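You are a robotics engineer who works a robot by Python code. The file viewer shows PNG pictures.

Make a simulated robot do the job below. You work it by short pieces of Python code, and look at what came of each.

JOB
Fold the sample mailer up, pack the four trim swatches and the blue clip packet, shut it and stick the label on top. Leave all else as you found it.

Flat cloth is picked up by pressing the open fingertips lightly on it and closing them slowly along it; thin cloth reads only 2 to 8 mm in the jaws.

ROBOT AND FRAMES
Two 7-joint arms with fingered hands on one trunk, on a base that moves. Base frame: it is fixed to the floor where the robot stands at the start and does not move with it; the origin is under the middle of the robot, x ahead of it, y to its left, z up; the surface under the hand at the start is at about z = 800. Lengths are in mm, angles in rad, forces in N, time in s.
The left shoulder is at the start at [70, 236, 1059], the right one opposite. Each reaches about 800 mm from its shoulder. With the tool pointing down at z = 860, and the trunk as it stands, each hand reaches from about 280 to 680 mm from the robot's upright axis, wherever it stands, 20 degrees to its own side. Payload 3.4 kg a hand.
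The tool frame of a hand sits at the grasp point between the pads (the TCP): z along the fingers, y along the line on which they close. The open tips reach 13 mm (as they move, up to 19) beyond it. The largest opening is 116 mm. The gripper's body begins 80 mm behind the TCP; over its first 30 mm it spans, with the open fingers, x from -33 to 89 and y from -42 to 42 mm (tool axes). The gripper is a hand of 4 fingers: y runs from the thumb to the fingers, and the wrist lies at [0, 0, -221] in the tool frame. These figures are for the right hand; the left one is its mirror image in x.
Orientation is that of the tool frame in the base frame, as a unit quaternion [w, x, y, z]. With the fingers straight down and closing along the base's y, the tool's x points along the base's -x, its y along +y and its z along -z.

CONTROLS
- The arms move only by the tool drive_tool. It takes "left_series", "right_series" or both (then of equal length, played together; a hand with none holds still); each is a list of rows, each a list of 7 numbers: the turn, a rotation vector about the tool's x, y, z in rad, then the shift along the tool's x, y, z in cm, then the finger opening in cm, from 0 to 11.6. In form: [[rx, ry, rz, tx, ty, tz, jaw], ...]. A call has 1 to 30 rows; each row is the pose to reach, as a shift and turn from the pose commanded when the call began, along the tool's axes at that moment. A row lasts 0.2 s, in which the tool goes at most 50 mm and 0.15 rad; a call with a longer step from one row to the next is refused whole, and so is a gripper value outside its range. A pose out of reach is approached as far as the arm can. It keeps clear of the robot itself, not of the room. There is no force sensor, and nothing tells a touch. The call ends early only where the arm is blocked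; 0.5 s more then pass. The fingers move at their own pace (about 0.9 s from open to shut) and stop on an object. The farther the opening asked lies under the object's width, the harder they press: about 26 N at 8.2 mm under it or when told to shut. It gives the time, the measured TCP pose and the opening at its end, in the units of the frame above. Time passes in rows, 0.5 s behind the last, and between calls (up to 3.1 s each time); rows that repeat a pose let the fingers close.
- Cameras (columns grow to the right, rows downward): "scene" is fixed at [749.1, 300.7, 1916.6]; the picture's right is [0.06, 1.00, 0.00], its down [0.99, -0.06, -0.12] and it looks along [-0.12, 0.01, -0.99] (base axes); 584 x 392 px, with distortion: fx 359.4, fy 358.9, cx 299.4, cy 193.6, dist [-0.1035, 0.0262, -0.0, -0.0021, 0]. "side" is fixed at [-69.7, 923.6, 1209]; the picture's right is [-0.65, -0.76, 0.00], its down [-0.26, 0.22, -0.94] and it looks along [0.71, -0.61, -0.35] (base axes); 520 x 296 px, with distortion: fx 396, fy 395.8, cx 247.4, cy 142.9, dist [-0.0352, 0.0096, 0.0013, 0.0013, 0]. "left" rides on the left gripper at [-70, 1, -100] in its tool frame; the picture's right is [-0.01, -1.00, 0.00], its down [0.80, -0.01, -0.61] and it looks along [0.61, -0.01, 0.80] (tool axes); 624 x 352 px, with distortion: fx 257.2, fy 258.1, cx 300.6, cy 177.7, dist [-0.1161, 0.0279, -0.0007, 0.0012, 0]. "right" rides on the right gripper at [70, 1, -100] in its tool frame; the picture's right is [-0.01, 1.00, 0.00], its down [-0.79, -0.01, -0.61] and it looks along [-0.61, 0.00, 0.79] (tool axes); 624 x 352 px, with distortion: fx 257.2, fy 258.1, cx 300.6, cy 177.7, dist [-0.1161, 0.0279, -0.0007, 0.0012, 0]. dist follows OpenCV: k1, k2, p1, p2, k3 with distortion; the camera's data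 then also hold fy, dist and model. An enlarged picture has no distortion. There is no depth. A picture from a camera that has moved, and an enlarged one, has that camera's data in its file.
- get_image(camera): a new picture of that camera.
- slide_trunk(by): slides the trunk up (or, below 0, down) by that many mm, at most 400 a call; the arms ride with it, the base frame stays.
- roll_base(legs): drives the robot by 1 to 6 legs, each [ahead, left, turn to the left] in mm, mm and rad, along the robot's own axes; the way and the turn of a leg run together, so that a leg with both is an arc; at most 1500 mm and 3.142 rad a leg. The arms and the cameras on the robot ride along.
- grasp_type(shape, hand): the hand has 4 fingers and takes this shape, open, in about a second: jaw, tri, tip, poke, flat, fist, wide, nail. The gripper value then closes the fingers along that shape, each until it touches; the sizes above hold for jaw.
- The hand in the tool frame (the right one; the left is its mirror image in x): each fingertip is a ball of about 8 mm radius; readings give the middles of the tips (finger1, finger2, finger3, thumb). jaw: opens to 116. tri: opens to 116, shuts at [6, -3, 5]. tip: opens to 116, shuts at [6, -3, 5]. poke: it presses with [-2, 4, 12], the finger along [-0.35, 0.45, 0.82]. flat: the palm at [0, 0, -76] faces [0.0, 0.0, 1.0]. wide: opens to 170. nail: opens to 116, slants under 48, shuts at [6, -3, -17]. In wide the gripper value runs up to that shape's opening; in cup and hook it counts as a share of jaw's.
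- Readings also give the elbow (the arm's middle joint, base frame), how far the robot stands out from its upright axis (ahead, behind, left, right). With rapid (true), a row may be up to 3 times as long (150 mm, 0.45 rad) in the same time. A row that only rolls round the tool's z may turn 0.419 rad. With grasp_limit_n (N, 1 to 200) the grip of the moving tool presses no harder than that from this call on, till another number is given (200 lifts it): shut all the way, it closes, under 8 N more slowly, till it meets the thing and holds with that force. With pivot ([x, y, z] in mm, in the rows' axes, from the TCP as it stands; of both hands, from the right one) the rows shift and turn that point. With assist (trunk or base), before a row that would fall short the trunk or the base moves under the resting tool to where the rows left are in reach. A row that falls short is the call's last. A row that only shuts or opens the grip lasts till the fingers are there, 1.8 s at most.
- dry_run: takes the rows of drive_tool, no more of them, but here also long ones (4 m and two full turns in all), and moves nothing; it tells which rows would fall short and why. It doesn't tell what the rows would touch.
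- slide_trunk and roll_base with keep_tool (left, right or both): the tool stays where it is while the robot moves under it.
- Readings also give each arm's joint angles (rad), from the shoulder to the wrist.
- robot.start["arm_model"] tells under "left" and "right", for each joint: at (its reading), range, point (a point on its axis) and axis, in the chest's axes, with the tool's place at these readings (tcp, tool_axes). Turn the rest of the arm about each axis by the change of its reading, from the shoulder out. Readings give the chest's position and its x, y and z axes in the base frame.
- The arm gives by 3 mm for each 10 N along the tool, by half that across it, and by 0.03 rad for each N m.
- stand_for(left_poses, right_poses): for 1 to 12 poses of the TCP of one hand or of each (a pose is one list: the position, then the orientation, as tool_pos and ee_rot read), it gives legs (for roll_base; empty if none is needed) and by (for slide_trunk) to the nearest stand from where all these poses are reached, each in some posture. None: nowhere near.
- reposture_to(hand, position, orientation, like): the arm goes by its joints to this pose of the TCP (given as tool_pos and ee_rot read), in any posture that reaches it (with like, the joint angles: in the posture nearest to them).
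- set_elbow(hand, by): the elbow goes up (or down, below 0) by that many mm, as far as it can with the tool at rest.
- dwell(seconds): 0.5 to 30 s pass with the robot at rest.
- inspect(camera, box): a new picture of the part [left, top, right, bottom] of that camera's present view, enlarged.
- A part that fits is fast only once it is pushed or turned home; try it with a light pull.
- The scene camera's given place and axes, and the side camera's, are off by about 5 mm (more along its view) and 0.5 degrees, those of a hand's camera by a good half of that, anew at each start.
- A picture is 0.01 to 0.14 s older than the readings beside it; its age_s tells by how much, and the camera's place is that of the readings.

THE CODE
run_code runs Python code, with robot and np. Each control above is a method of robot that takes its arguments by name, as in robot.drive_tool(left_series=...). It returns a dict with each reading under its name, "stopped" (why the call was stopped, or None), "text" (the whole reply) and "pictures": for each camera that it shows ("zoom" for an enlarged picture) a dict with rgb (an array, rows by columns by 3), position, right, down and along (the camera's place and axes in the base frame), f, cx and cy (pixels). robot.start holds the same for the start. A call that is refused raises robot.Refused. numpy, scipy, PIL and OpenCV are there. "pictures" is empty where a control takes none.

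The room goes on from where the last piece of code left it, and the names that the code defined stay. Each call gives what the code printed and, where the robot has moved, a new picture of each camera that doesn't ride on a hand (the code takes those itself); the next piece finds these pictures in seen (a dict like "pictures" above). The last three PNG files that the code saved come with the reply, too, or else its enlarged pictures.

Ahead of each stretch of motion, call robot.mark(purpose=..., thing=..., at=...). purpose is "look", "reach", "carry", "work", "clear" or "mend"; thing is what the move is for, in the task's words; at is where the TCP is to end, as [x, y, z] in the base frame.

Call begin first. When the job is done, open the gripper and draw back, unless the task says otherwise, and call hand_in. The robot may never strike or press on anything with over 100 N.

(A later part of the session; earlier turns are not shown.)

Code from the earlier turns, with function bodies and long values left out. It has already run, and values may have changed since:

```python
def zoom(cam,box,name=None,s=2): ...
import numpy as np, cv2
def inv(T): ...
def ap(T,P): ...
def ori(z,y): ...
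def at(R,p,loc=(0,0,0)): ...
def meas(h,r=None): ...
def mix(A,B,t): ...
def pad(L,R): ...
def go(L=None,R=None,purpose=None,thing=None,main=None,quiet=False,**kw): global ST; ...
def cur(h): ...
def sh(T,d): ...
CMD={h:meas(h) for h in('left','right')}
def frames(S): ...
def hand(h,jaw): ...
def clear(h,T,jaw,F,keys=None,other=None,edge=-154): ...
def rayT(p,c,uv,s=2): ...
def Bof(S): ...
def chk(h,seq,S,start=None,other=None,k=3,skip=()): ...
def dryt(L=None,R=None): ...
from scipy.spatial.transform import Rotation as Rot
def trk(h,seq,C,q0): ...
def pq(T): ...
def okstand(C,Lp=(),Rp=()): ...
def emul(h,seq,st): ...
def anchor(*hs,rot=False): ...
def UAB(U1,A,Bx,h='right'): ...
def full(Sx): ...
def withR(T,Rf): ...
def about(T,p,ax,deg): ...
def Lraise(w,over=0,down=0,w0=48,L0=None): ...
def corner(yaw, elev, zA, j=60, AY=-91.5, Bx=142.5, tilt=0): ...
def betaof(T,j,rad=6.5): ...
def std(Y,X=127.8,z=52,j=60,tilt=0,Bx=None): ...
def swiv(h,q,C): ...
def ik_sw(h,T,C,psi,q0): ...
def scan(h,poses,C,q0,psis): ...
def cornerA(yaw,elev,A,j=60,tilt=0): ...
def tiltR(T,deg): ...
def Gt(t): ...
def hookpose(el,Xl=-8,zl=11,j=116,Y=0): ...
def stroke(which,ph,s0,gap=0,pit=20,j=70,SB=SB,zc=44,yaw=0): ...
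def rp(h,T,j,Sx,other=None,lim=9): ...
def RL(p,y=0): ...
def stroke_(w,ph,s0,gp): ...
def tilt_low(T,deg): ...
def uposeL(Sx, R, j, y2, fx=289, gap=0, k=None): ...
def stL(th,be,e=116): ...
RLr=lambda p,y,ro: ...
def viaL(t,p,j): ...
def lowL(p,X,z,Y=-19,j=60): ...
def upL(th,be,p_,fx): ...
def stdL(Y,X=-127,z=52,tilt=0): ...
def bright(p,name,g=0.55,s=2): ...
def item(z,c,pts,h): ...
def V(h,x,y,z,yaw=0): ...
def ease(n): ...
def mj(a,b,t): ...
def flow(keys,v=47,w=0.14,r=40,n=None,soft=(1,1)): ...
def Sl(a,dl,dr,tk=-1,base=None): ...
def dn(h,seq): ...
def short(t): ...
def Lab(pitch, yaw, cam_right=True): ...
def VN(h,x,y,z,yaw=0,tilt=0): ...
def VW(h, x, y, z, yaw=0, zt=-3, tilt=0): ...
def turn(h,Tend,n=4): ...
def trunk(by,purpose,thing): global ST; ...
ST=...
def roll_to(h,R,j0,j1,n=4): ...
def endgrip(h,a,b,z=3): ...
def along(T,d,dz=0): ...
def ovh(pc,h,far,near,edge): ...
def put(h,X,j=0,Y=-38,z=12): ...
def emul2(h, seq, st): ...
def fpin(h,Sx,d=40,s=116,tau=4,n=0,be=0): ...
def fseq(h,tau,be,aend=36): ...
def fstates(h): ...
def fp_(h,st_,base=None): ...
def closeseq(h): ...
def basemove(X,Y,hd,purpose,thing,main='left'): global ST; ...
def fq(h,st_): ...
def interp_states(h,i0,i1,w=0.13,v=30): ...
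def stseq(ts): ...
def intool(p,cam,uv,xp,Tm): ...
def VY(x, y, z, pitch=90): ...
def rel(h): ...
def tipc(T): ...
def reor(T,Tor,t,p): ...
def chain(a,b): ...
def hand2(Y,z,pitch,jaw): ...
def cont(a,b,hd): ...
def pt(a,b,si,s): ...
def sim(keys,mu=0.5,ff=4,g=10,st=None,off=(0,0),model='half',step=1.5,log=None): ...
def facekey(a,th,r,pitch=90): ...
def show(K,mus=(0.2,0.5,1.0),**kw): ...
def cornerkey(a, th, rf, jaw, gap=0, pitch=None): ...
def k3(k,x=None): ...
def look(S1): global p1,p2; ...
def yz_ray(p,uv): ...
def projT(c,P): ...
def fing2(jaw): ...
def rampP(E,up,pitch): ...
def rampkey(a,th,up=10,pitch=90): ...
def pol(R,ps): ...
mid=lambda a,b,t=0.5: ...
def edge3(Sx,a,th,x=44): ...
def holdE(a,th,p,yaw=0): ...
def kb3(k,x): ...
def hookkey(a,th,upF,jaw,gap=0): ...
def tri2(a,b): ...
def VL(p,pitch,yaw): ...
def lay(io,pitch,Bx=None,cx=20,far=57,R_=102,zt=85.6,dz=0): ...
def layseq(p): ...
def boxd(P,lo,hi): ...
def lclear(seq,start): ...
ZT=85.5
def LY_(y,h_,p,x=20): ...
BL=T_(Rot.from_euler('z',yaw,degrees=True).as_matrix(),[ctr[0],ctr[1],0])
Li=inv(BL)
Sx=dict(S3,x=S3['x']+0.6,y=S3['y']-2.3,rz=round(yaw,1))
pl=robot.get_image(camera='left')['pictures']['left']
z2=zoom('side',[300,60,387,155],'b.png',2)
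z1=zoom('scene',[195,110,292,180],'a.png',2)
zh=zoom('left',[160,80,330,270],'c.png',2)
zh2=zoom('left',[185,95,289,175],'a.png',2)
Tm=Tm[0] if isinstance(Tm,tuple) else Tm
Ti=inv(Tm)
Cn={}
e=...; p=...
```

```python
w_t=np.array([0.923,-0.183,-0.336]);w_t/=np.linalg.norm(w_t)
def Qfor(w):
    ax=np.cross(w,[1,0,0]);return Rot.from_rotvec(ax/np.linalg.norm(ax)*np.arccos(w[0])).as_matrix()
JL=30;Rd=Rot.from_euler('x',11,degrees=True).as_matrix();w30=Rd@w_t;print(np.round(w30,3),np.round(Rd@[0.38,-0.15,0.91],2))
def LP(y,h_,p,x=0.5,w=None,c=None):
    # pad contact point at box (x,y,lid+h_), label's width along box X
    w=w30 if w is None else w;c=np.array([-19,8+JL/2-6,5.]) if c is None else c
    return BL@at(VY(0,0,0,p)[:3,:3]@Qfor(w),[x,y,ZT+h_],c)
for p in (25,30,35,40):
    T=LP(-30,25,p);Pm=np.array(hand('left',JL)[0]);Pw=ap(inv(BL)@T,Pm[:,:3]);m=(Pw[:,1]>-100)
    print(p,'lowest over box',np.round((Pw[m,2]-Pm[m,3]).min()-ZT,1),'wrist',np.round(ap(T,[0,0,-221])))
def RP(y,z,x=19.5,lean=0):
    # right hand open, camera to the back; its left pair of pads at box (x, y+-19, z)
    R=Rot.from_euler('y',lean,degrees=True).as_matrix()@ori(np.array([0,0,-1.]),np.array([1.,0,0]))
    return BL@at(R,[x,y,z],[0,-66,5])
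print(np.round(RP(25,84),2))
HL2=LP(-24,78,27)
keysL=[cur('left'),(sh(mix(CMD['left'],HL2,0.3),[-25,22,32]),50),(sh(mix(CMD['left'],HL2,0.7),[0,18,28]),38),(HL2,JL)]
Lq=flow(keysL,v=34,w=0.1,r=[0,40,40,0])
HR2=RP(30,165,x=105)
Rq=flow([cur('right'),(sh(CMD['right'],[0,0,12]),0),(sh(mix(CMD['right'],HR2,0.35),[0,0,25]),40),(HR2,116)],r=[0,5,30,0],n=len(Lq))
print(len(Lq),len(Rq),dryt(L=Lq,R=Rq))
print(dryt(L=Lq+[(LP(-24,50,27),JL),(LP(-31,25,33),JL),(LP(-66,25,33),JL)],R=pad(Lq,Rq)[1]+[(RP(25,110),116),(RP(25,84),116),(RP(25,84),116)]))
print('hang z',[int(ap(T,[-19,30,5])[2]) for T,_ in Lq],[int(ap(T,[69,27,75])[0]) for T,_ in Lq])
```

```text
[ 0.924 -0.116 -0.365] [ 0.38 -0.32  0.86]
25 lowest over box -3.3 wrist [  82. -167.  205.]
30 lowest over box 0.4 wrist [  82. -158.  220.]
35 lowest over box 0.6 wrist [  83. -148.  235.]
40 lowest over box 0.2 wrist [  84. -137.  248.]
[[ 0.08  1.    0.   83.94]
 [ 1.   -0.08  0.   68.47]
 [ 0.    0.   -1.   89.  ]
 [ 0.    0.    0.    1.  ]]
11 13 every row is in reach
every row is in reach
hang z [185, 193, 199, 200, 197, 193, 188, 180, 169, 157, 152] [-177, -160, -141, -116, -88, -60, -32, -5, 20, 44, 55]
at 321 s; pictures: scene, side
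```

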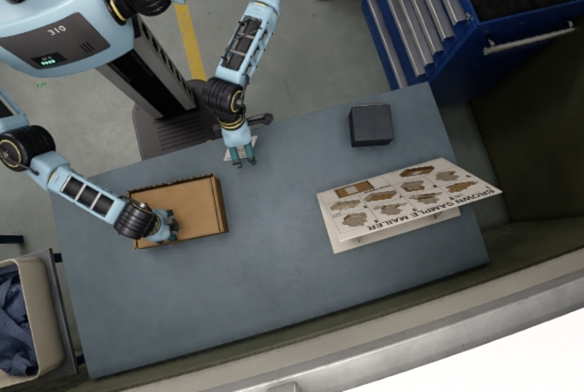

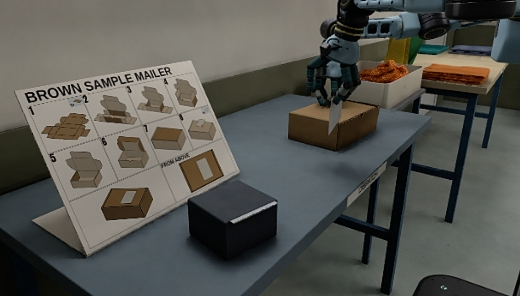

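```python
keysL=[cur('left'),(sh(mix(CMD['left'],HL2,0.3),[-30,22,38]),50),(sh(mix(CMD['left'],HL2,0.7),[0,18,30]),38),(HL2,JL)]
Lq=flow(keysL,v=34,w=0.1,r=[0,40,40,0],n=13)
print([round(float(clear('right',b[0],b[1],frames(Sx),other=('left',a[0],a[1]))[0]['other'].min())) for a,b in zip(Lq,Rq)])
t=dryt(L=Lq,R=Rq);print(t)
if 'every row' in t:
    go(L=Lq,R=Rq,purpose='mend',thing='label',main='left')
    pl=robot.get_image(camera='left')['pictures']['left'];bright(pl,'c.png',0.7)
    z1=zoom('scene',[110,150,245,262],'a.png',2);bright(z1,'a.png',0.7)
    z2=zoom('side',[295,55,395,140],'b.png',2);bright(z2,'b.png',0.6)
```

```text
[201, 192, 185, 175, 161, 147, 132, 118, 104, 87, 70, 55, 48]
every row is in reach
t 324.9 rows 13
left at [ 18.7  31.9 178.1] off [ 1.5 -1.9  2.8] 0.01 gap 29.5 q [ 1.37  0.28 -1.91  1.98  0.22 -1.92 -1.38] tips [[-19, 24, 5], [19, 23, 5], [19, -23, 5], [-18, -23, 5]]
right at [169.4  64.7 170.4] off [-0.2 -1.8  0.4] 0.009 gap 115.7 q [ 1.24  0.39 -1.2   1.41 -1.92  1.74 -0.56] tips [[19, 66, 5], [-19, 66, 5], [-19, -66, 6], [18, -66, 4]]
at 325 s; pictures: scene, side, c.png, a.png, b.png
```

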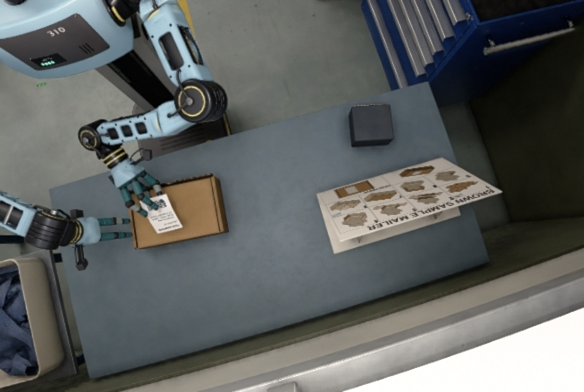

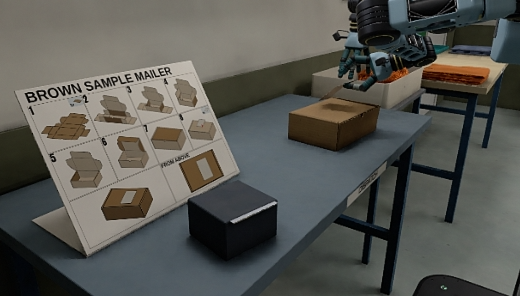

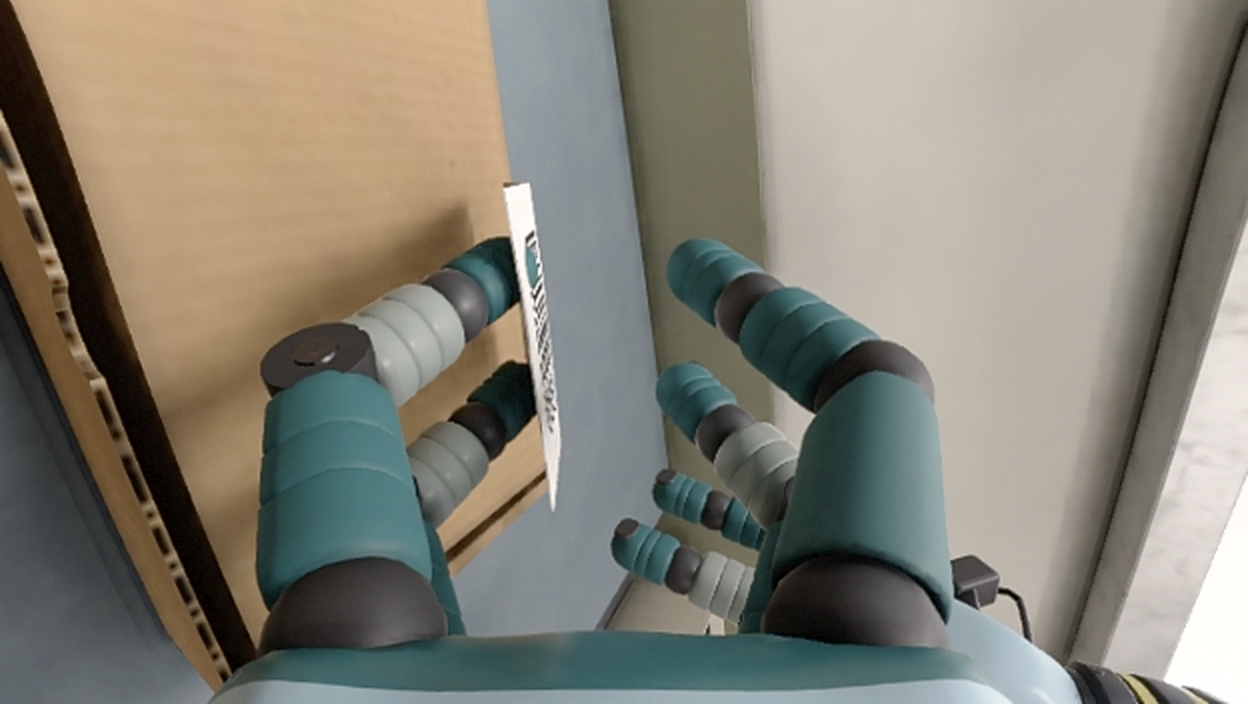

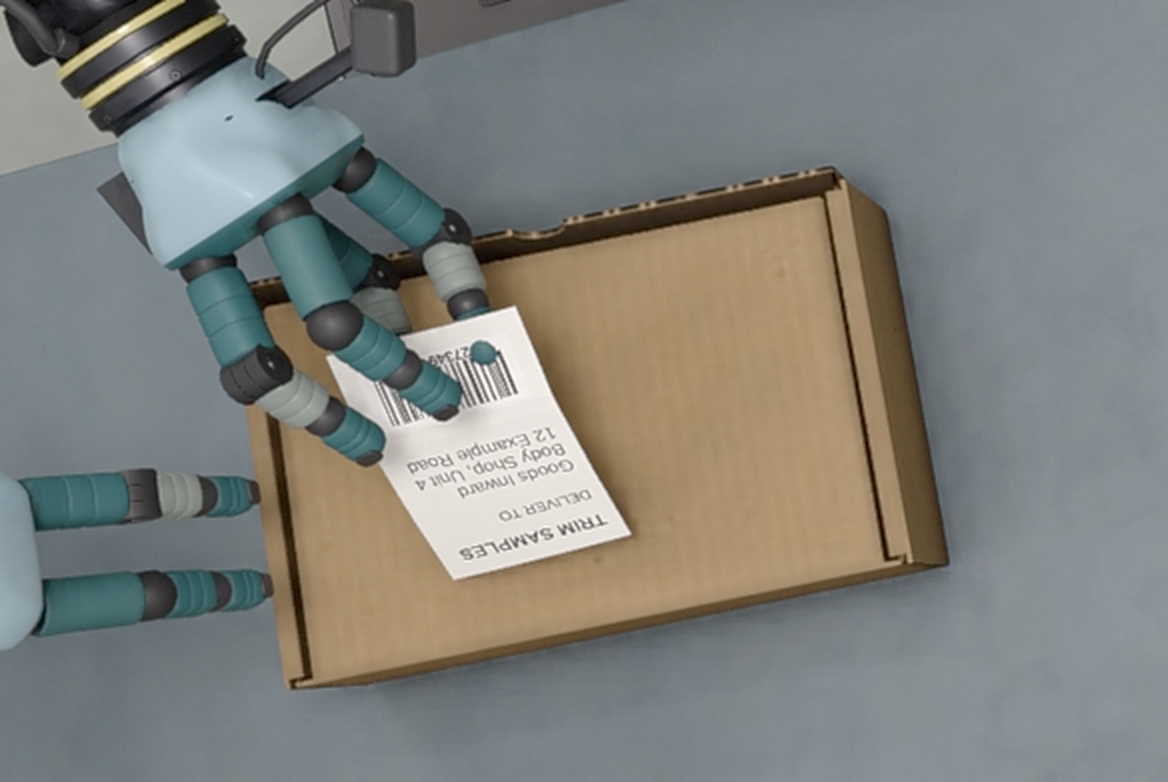

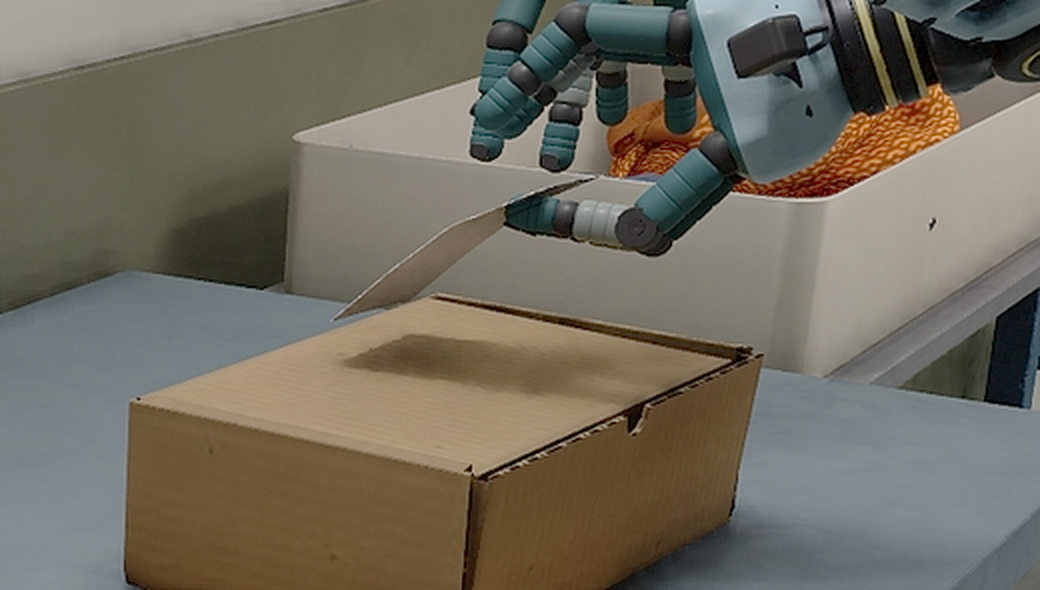

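```python
Tm=meas('left');Tm=Tm[0] if isinstance(Tm,tuple) else Tm
Cb={}
for nm,a_,b_ in [('far left',rayT(z1,'scene',(632,535)),rayT(z2,'side',(332,321))),('near left',rayT(z1,'scene',(516,306)),rayT(z2,'side',(530,196))),('near left h',rayT(z1,'scene',(516,306)),rayT(pl,'left',(503,187))),('near right',rayT(z1,'scene',(326,358)),rayT(z2,'side',(598,177))),('near right h',rayT(z1,'scene',(326,358)),rayT(pl,'left',(554,511))),('far right',rayT(z1,'scene',(453,580)),rayT(z2,'side',(410,300))),('pad',rayT(z1,'scene',(483,352)),rayT(pl,'left',(531,262)))]:
    p,e=tri2(a_,b_);Cb[nm]=ap(Li,p);print(nm,np.round(Cb[nm],1),round(e,1),'tool',np.round(ap(inv(Tm),p),1))
print('contact meas',np.round(ap(Li@Tm,[-19,17,5]),1),'cmd',np.round(ap(Li@CMD['left'],[-19,17,5]),1))
```

```text
far left [-24.8  48.2 106.3] 0.8 tool [ -7.9  38.6 100.7]
near left [-16.7 -40.8 174.3] 0.1 tool [-42.6  19.3  -4.3]
near left h [-14.2 -41.1 171.7] 1.6 tool [-39.6  21.4  -4.4]
near right [ 59.2 -35.3 170.8] 1.0 tool [ 30.1  10.6 -25.6]
near right h [ 61.9 -37.1 169. ] 1.3 tool [ 32.6  12.7 -27.3]
far right [ 51.5  51.7 101.7] 0.4 tool [64.8 31.9 78.1]
pad [  2.8 -27.1 166. ] 1.1 tool [-18.6  18.    3.5]
contact meas [  2.  -25.6 166.3] cmd [  0.5 -24.  163.5]
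at 325 s; pictures: none, as the robot has not moved
```

```python
Rl=(Li@CMD['left'])[:3,:3];cc=np.array([-19,17,5.])
Rc=Rot.from_euler('z',-3.7,degrees=True).as_matrix()@Rot.from_euler('y',-2.5,degrees=True).as_matrix()@Rl
def LQ(y,h_,dp=0,x=-2.0): return BL@at(Rot.from_euler('x',-dp,degrees=True).as_matrix()@Rc,[x,y+1.6,ZT+h_-1.5],cc)
Lq=[(LQ(y,h_,dp),JL) for y,h_,dp in [(-21,72,0),(-19.5,61,0),(-26.5,50,0),(-31,40,1.5),(-34.5,32,3),(-36.3,26,5)]]
def RP2(y,z,x=19.5,yaw=40):
    R=Rot.from_euler('z',yaw,degrees=True).as_matrix()@ori(np.array([0,0,-1.]),np.array([1.,0,0]))
    return BL@at(R,[x,y,z],[0,-66,5])
Rq=flow([cur('right'),(RP2(42,128,x=62),116)],n=6)
chk('left',Lq,Sx)
for T in (Rq[-1][0],RP2(38,110,x=30),RP2(38,84)): print('hands',clear('right',T,116,frames(Sx),other=('left',Lq[-1][0],JL))[0]['other'].min().round(1))
chk('right',[(RP2(38,84),116)],Sx,start=(RP2(38,84),116))
print(len(Rq),dryt(L=Lq,R=Rq))
print(dryt(L=Lq+[Lq[-1]]*2+[(LQ(-70,26,5),JL)],R=Rq+[(RP2(38,105),116),(RP2(38,83),116),(RP2(38,83),116)]))
```

```text
left {'lid': (2.6, 'b+0', 5), 'front': (4.6, 'b+5', 5), 'tuck': (4.9, 'b+5', 5)}
hands 33.3
hands 17.5
hands 19.5
right {'lid': (-9.5, 'b-0', 0)}
6 every row is in reach
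every row is in reach
at 325 s; pictures: scene, side
```

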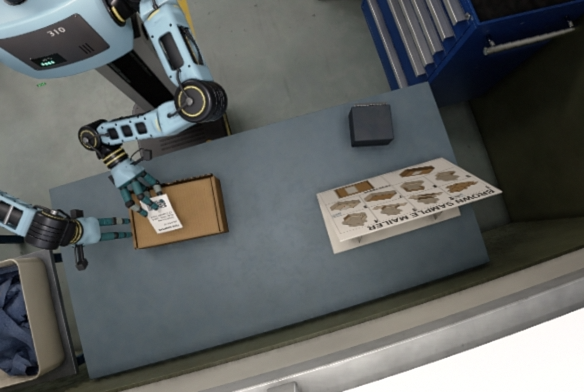

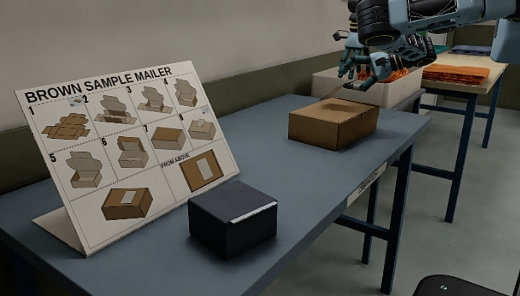

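```python
go(L=Lq,R=Rq,purpose='mend',thing='label',main='left')
def lookL():
    global pl,z1,z2
    pl=robot.get_image(camera='left')['pictures']['left'];bright(pl,'c.png',0.7)
    z1=zoom('scene',[110,150,245,262],'a.png',2);bright(z1,'a.png',0.7)
    z2=zoom('side',[295,65,385,140],'b.png',2);bright(z2,'b.png',0.6)
lookL()
```

```text
t 327.0 rows 6
left at [ 15.6  21.  122.8] off [ 1.8 -2.1  0.8] 0.005 gap 28.8 q [ 1.3   0.33 -1.97  1.97  0.18 -1.78 -1.34] tips [[-18, 23, 5], [19, 23, 5], [19, -23, 5], [-18, -23, 5]]
right at [114.8 125.5 133.6] off [-1.   0.   0.6] 0.005 gap 115.7 q [ 1.33  0.03 -1.32  0.79 -1.92  1.57 -1.46] tips [[19, 66, 5], [-19, 66, 5], [-19, -66, 6], [18, -66, 4]]
at 327 s; pictures: scene, side, c.png, a.png, b.png
```

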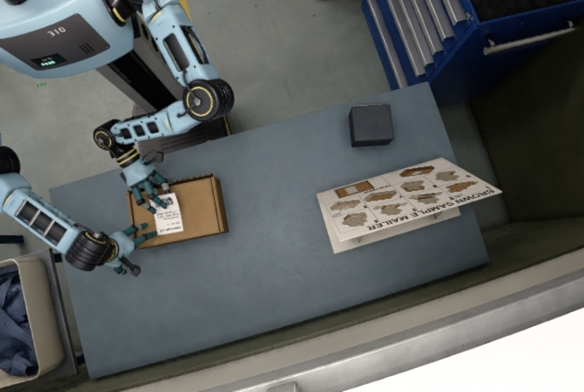

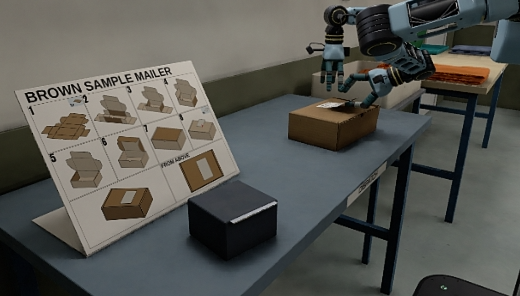

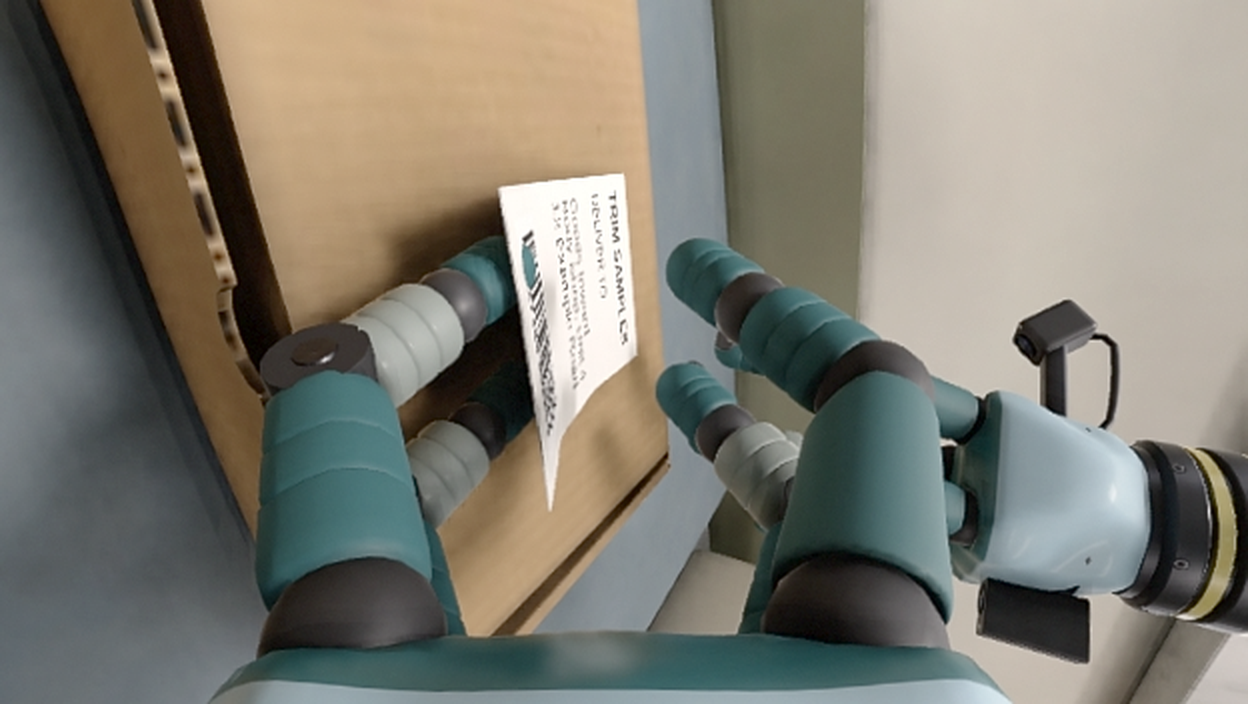

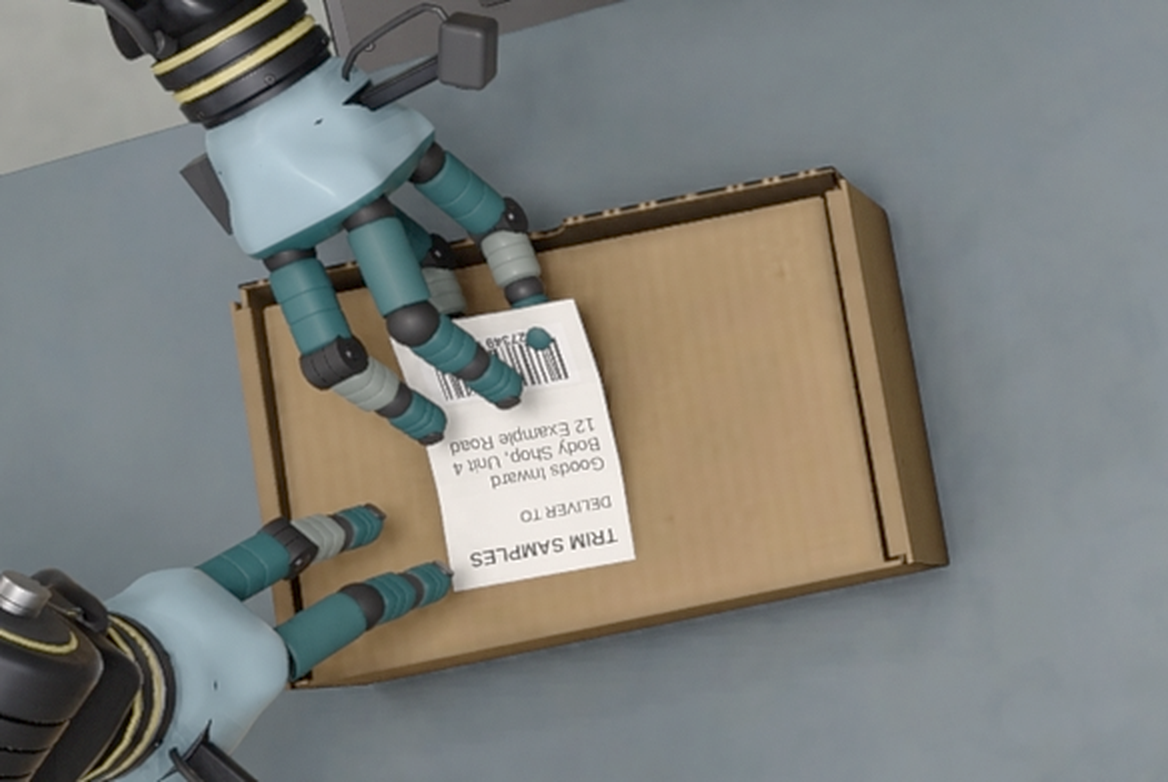

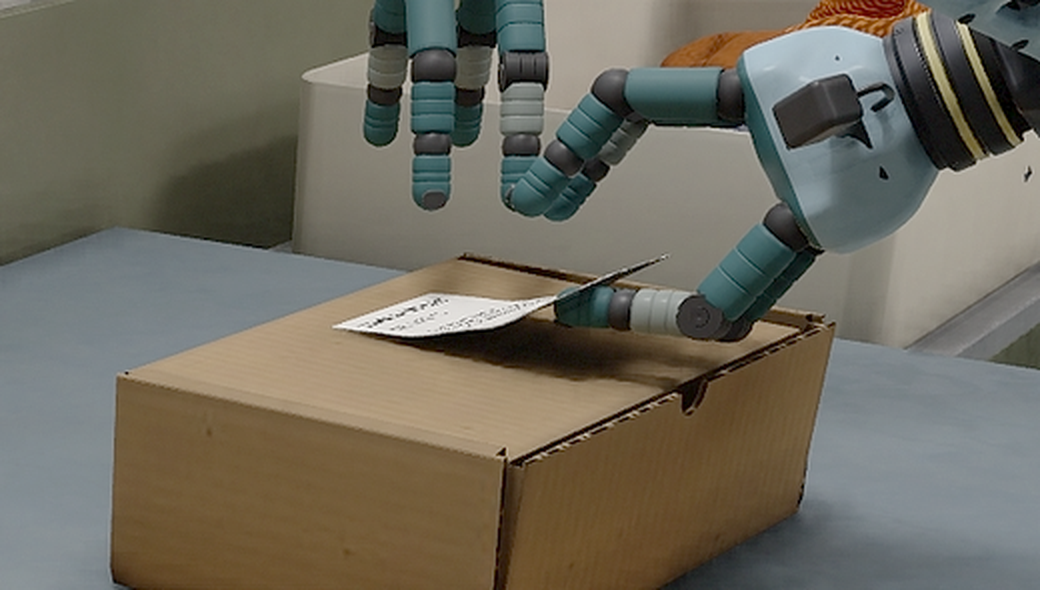

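```python
for nm,a_,b_ in [('far left',rayT(z1,'scene',(635,559)),rayT(z2,'side',(333,326))),('far right',rayT(z1,'scene',(453,590)),rayT(z2,'side',(435,294))),('far right h',rayT(z1,'scene',(453,590)),rayT(pl,'left',(637,355))),('far left h',rayT(z1,'scene',(635,559)),rayT(pl,'left',(624,174)))]:
    p,e=tri2(a_,b_);print(nm,np.round(ap(Li,p),1),round(e,1))
Rq=[(RP2(40,116,x=42),116),(RP2(38.5,102,x=23),116),(RP2(38.5,93,x=20),116),(RP2(38.5,87,x=20),116),(RP2(38.5,83.5,x=20),116),(RP2(38.5,83.5,x=20),116)]
t=dryt(R=Rq);print(t)
if 'every row' in t:
    go(R=Rq,purpose='work',thing='label',main='right')
    lookL()
    pr=robot.get_image(camera='right')['pictures']['right'];bright(pr,'a.png',0.8)
    Tr=meas('right');Tr=Tr[0] if isinstance(Tr,tuple) else Tr
    print(np.round(ap(Li@Tr,np.array(ST['right_fingertips'],float)),1))
```

```text
far left [-18.4  56.7  86.7] 0.6
far right [58.3 54.3 85.8] 0.4
far right h [59.5 54.3 83.2] 0.4
far left h [-16.7  56.9  82.8] 0.8
every row is in reach
t 328.7 rows 6
left at [ 15.9  20.4 123.1] off [ 2.1 -2.6  1.1] 0.006 gap 28.7 q [ 1.3   0.33 -1.97  1.97  0.18 -1.78 -1.34] tips [[-18, 23, 5], [19, 23, 5], [19, -23, 5], [-18, -23, 5]]
right at [ 72.8 126.1  92.4] off [-0.8  0.7  3.9] 0.018 gap 115.9 q [ 1.33 -0.31 -1.33  0.23 -1.91  1.41 -1.66] tips [[19, 66, 5], [-19, 66, 5], [-19, -67, 4], [19, -68, 4]]
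[[108.  138.7  86.9]
 [132.5 109.9  85.9]
 [ 30.8  24.3  89.2]
 [  5.7  52.2  89.4]]
at 329 s; pictures: scene, side, c.png, b.png, a.png
```

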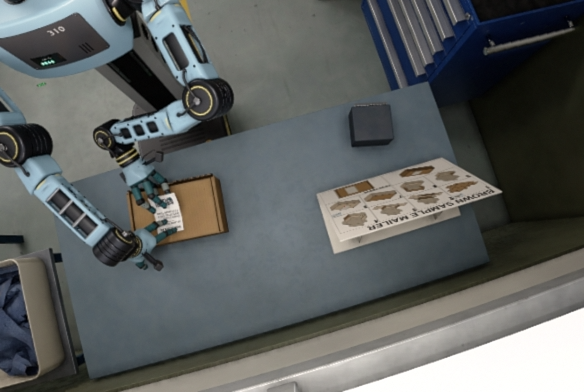

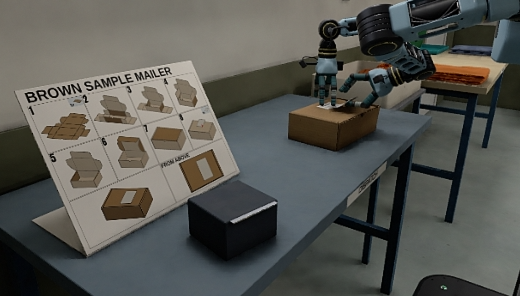

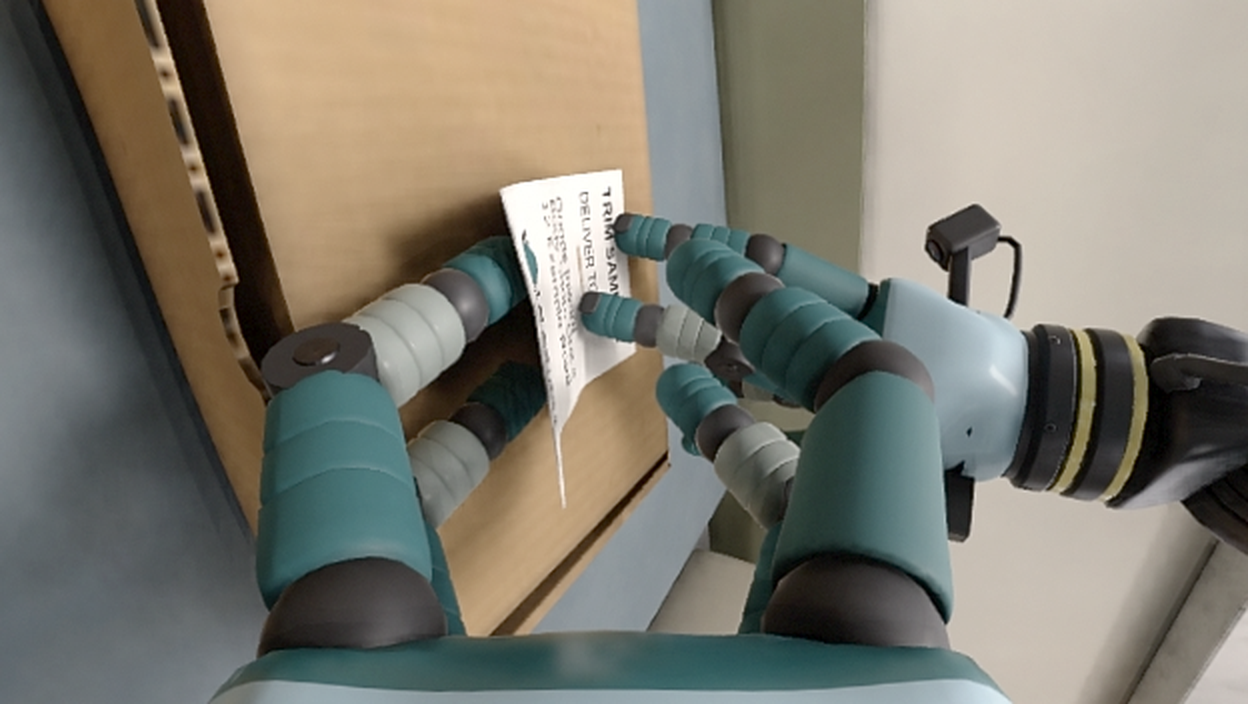

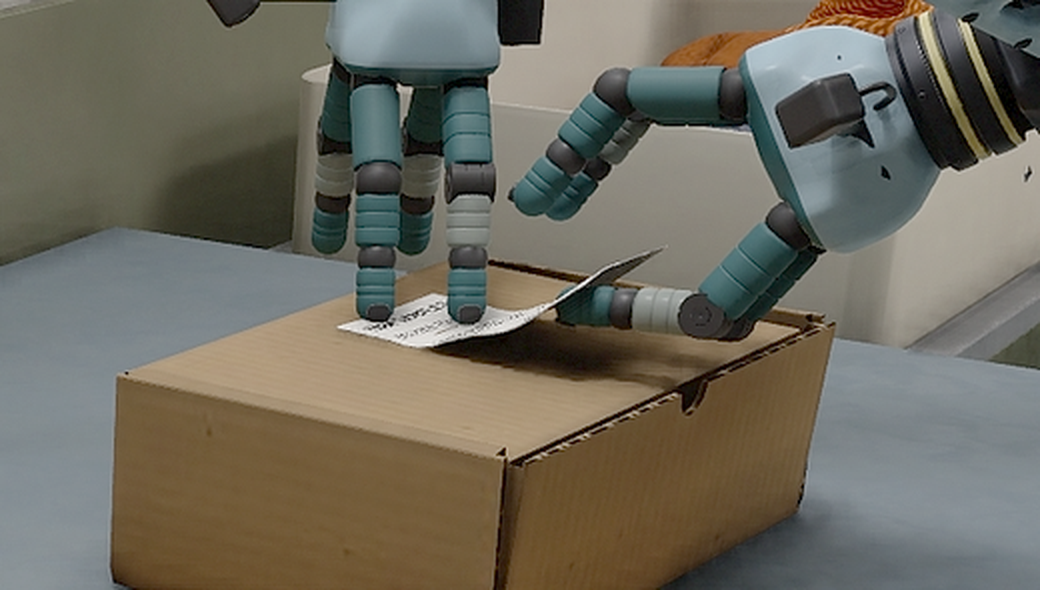

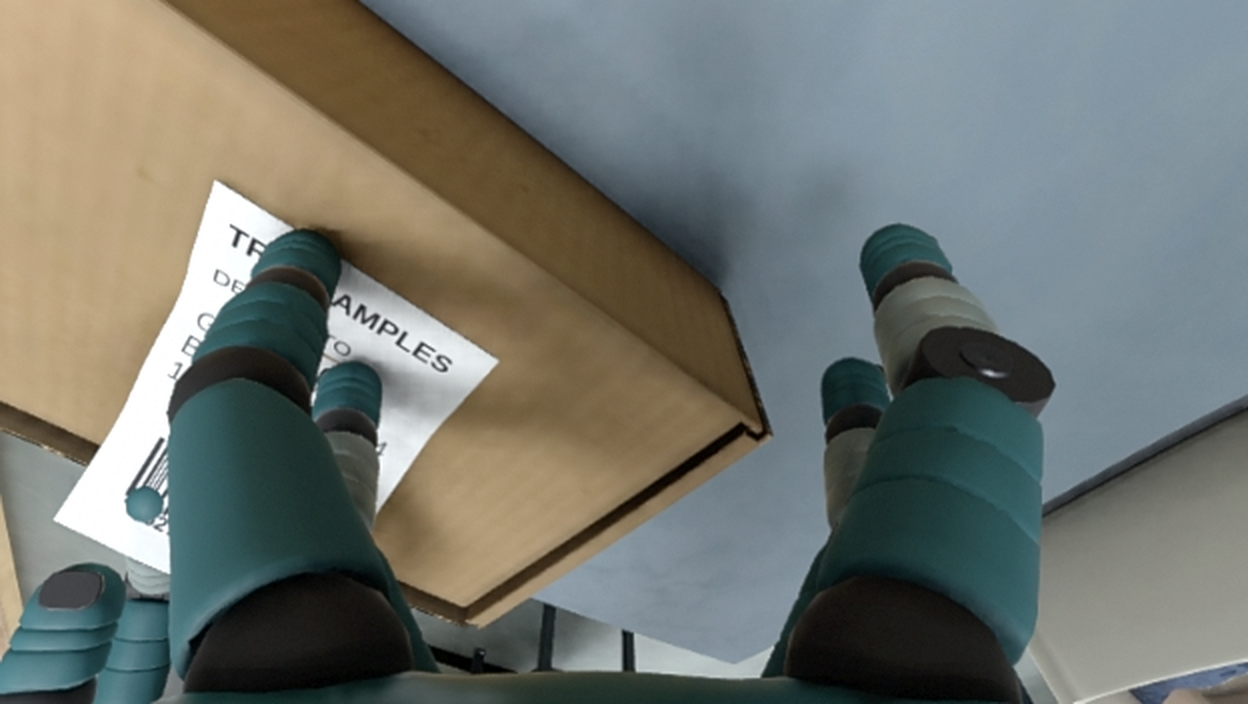

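```python
T0_=CMD['left'];fw=-BL[:3,1]
Lq=[(sh(T0_,fw*d),JL) for d in (4,9,14)]
t=dryt(L=Lq);print(t)
if 'every row' in t:
    go(L=Lq,purpose='clear',thing='label',main='left')
    lookL()
    pr=robot.get_image(camera='right')['pictures']['right'];bright(pr,'a.png',0.8)
```

```text
every row is in reach
t 330.8 rows 3
left at [ 14.3   7.  123.4] off [ 1.6 -2.1  1.4] 0.006 gap 28.7 q [ 1.28  0.33 -1.98  2.01  0.18 -1.82 -1.33] tips [[-18, 23, 5], [19, 23, 5], [19, -23, 5], [-18, -23, 5]]
right at [ 70.6 125.6  93.7] off [-3.   0.2  5.2] 0.02 gap 115.9 q [ 1.33 -0.31 -1.33  0.23 -1.91  1.41 -1.65] tips [[19, 66, 5], [-19, 66, 5], [-18, -66, 5], [20, -66, 4]]
at 331 s; pictures: scene, side, c.png, b.png, a.png
```

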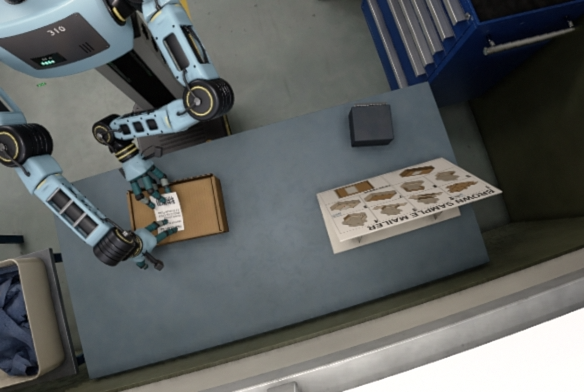

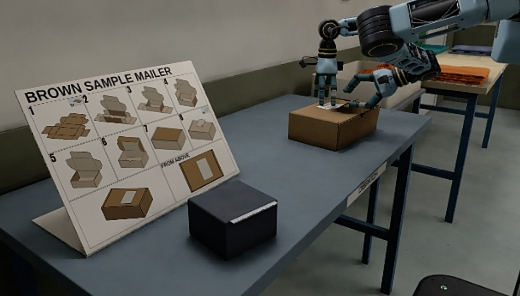

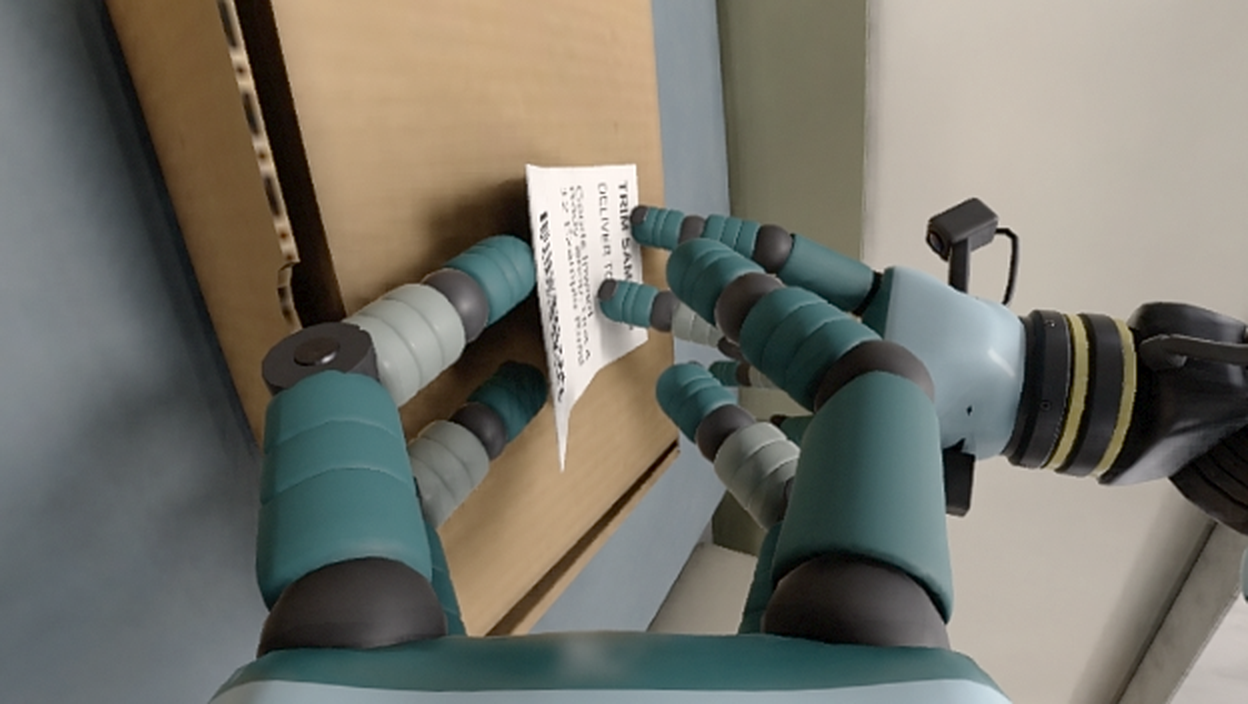

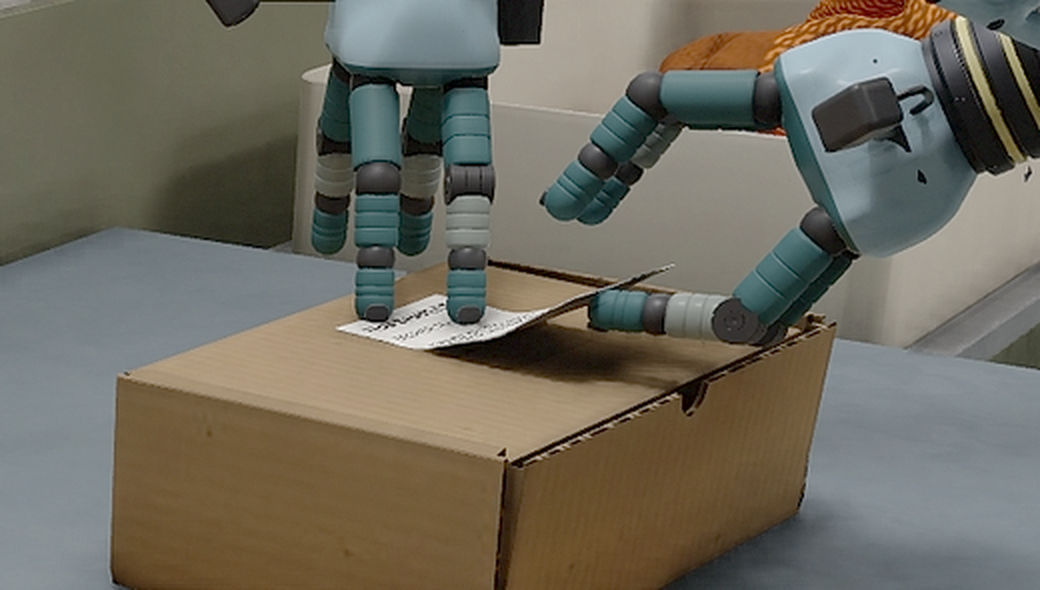

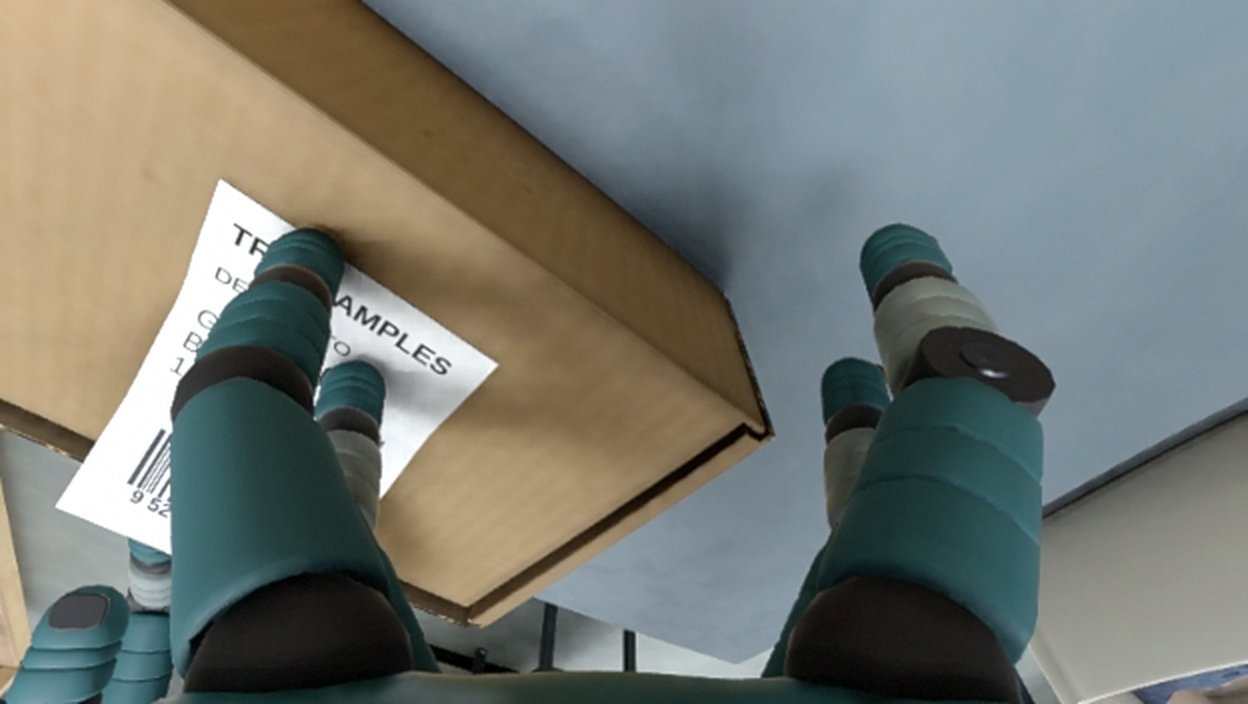

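```python
T0_=CMD['left'];L2=sh(T0_,fw*24+[0,0,1])
Lq=[(sh(T0_,fw*6),JL),(sh(T0_,fw*14),JL)]+flow([(sh(T0_,fw*14),JL),(L2,JL),(sh(mix(L2,VL([-25,-52,160],50,-4),0.9),[0,0,0]),35),(VL([-150,-30,190],67,-4),50),(VL([-255,-40,195],74,-4),70)],r=[0,6,25,50,0],v=44,soft=(0,1))
chk('left',Lq,Sx)
t=dryt(L=Lq);print(len(Lq),t)
if 'every row' in t:
    go(L=Lq,purpose='clear',thing='label',main='left')
    z1=zoom('scene',[110,150,245,262],'a.png',2);bright(z1,'a.png',0.7)
    z2=zoom('side',[295,65,385,140],'b.png',2);bright(z2,'b.png',0.6)
    pr=robot.get_image(camera='right')['pictures']['right'];bright(pr,'c.png',0.8)
```

```text
left {'lid': (2.8, 'b+0', 0), 'front': (2.9, 'b+3', 1), 'tuck': (4.3, 'b+2', 1)}
11 every row is in reach
t 333.6 rows 11
left at [-256.1  -41.4  201.8] off [-1. -0.  2.] 0.012 gap 70.5 q [ 1.6   1.55 -1.62  2.24  1.38 -1.31 -2.5 ] tips [[-19, 43, 6], [19, 42, 4], [20, -42, 6], [-18, -44, 5]]
right at [ 70.2 125.7  93.7] off [-3.4  0.3  5.2] 0.021 gap 116.0 q [ 1.34 -0.32 -1.32  0.2  -1.91  1.41 -1.67] tips [[19, 66, 5], [-19, 66, 5], [-18, -66, 5], [18, -66, 6]]
at 334 s; pictures: scene, side, a.png, b.png, c.png
```

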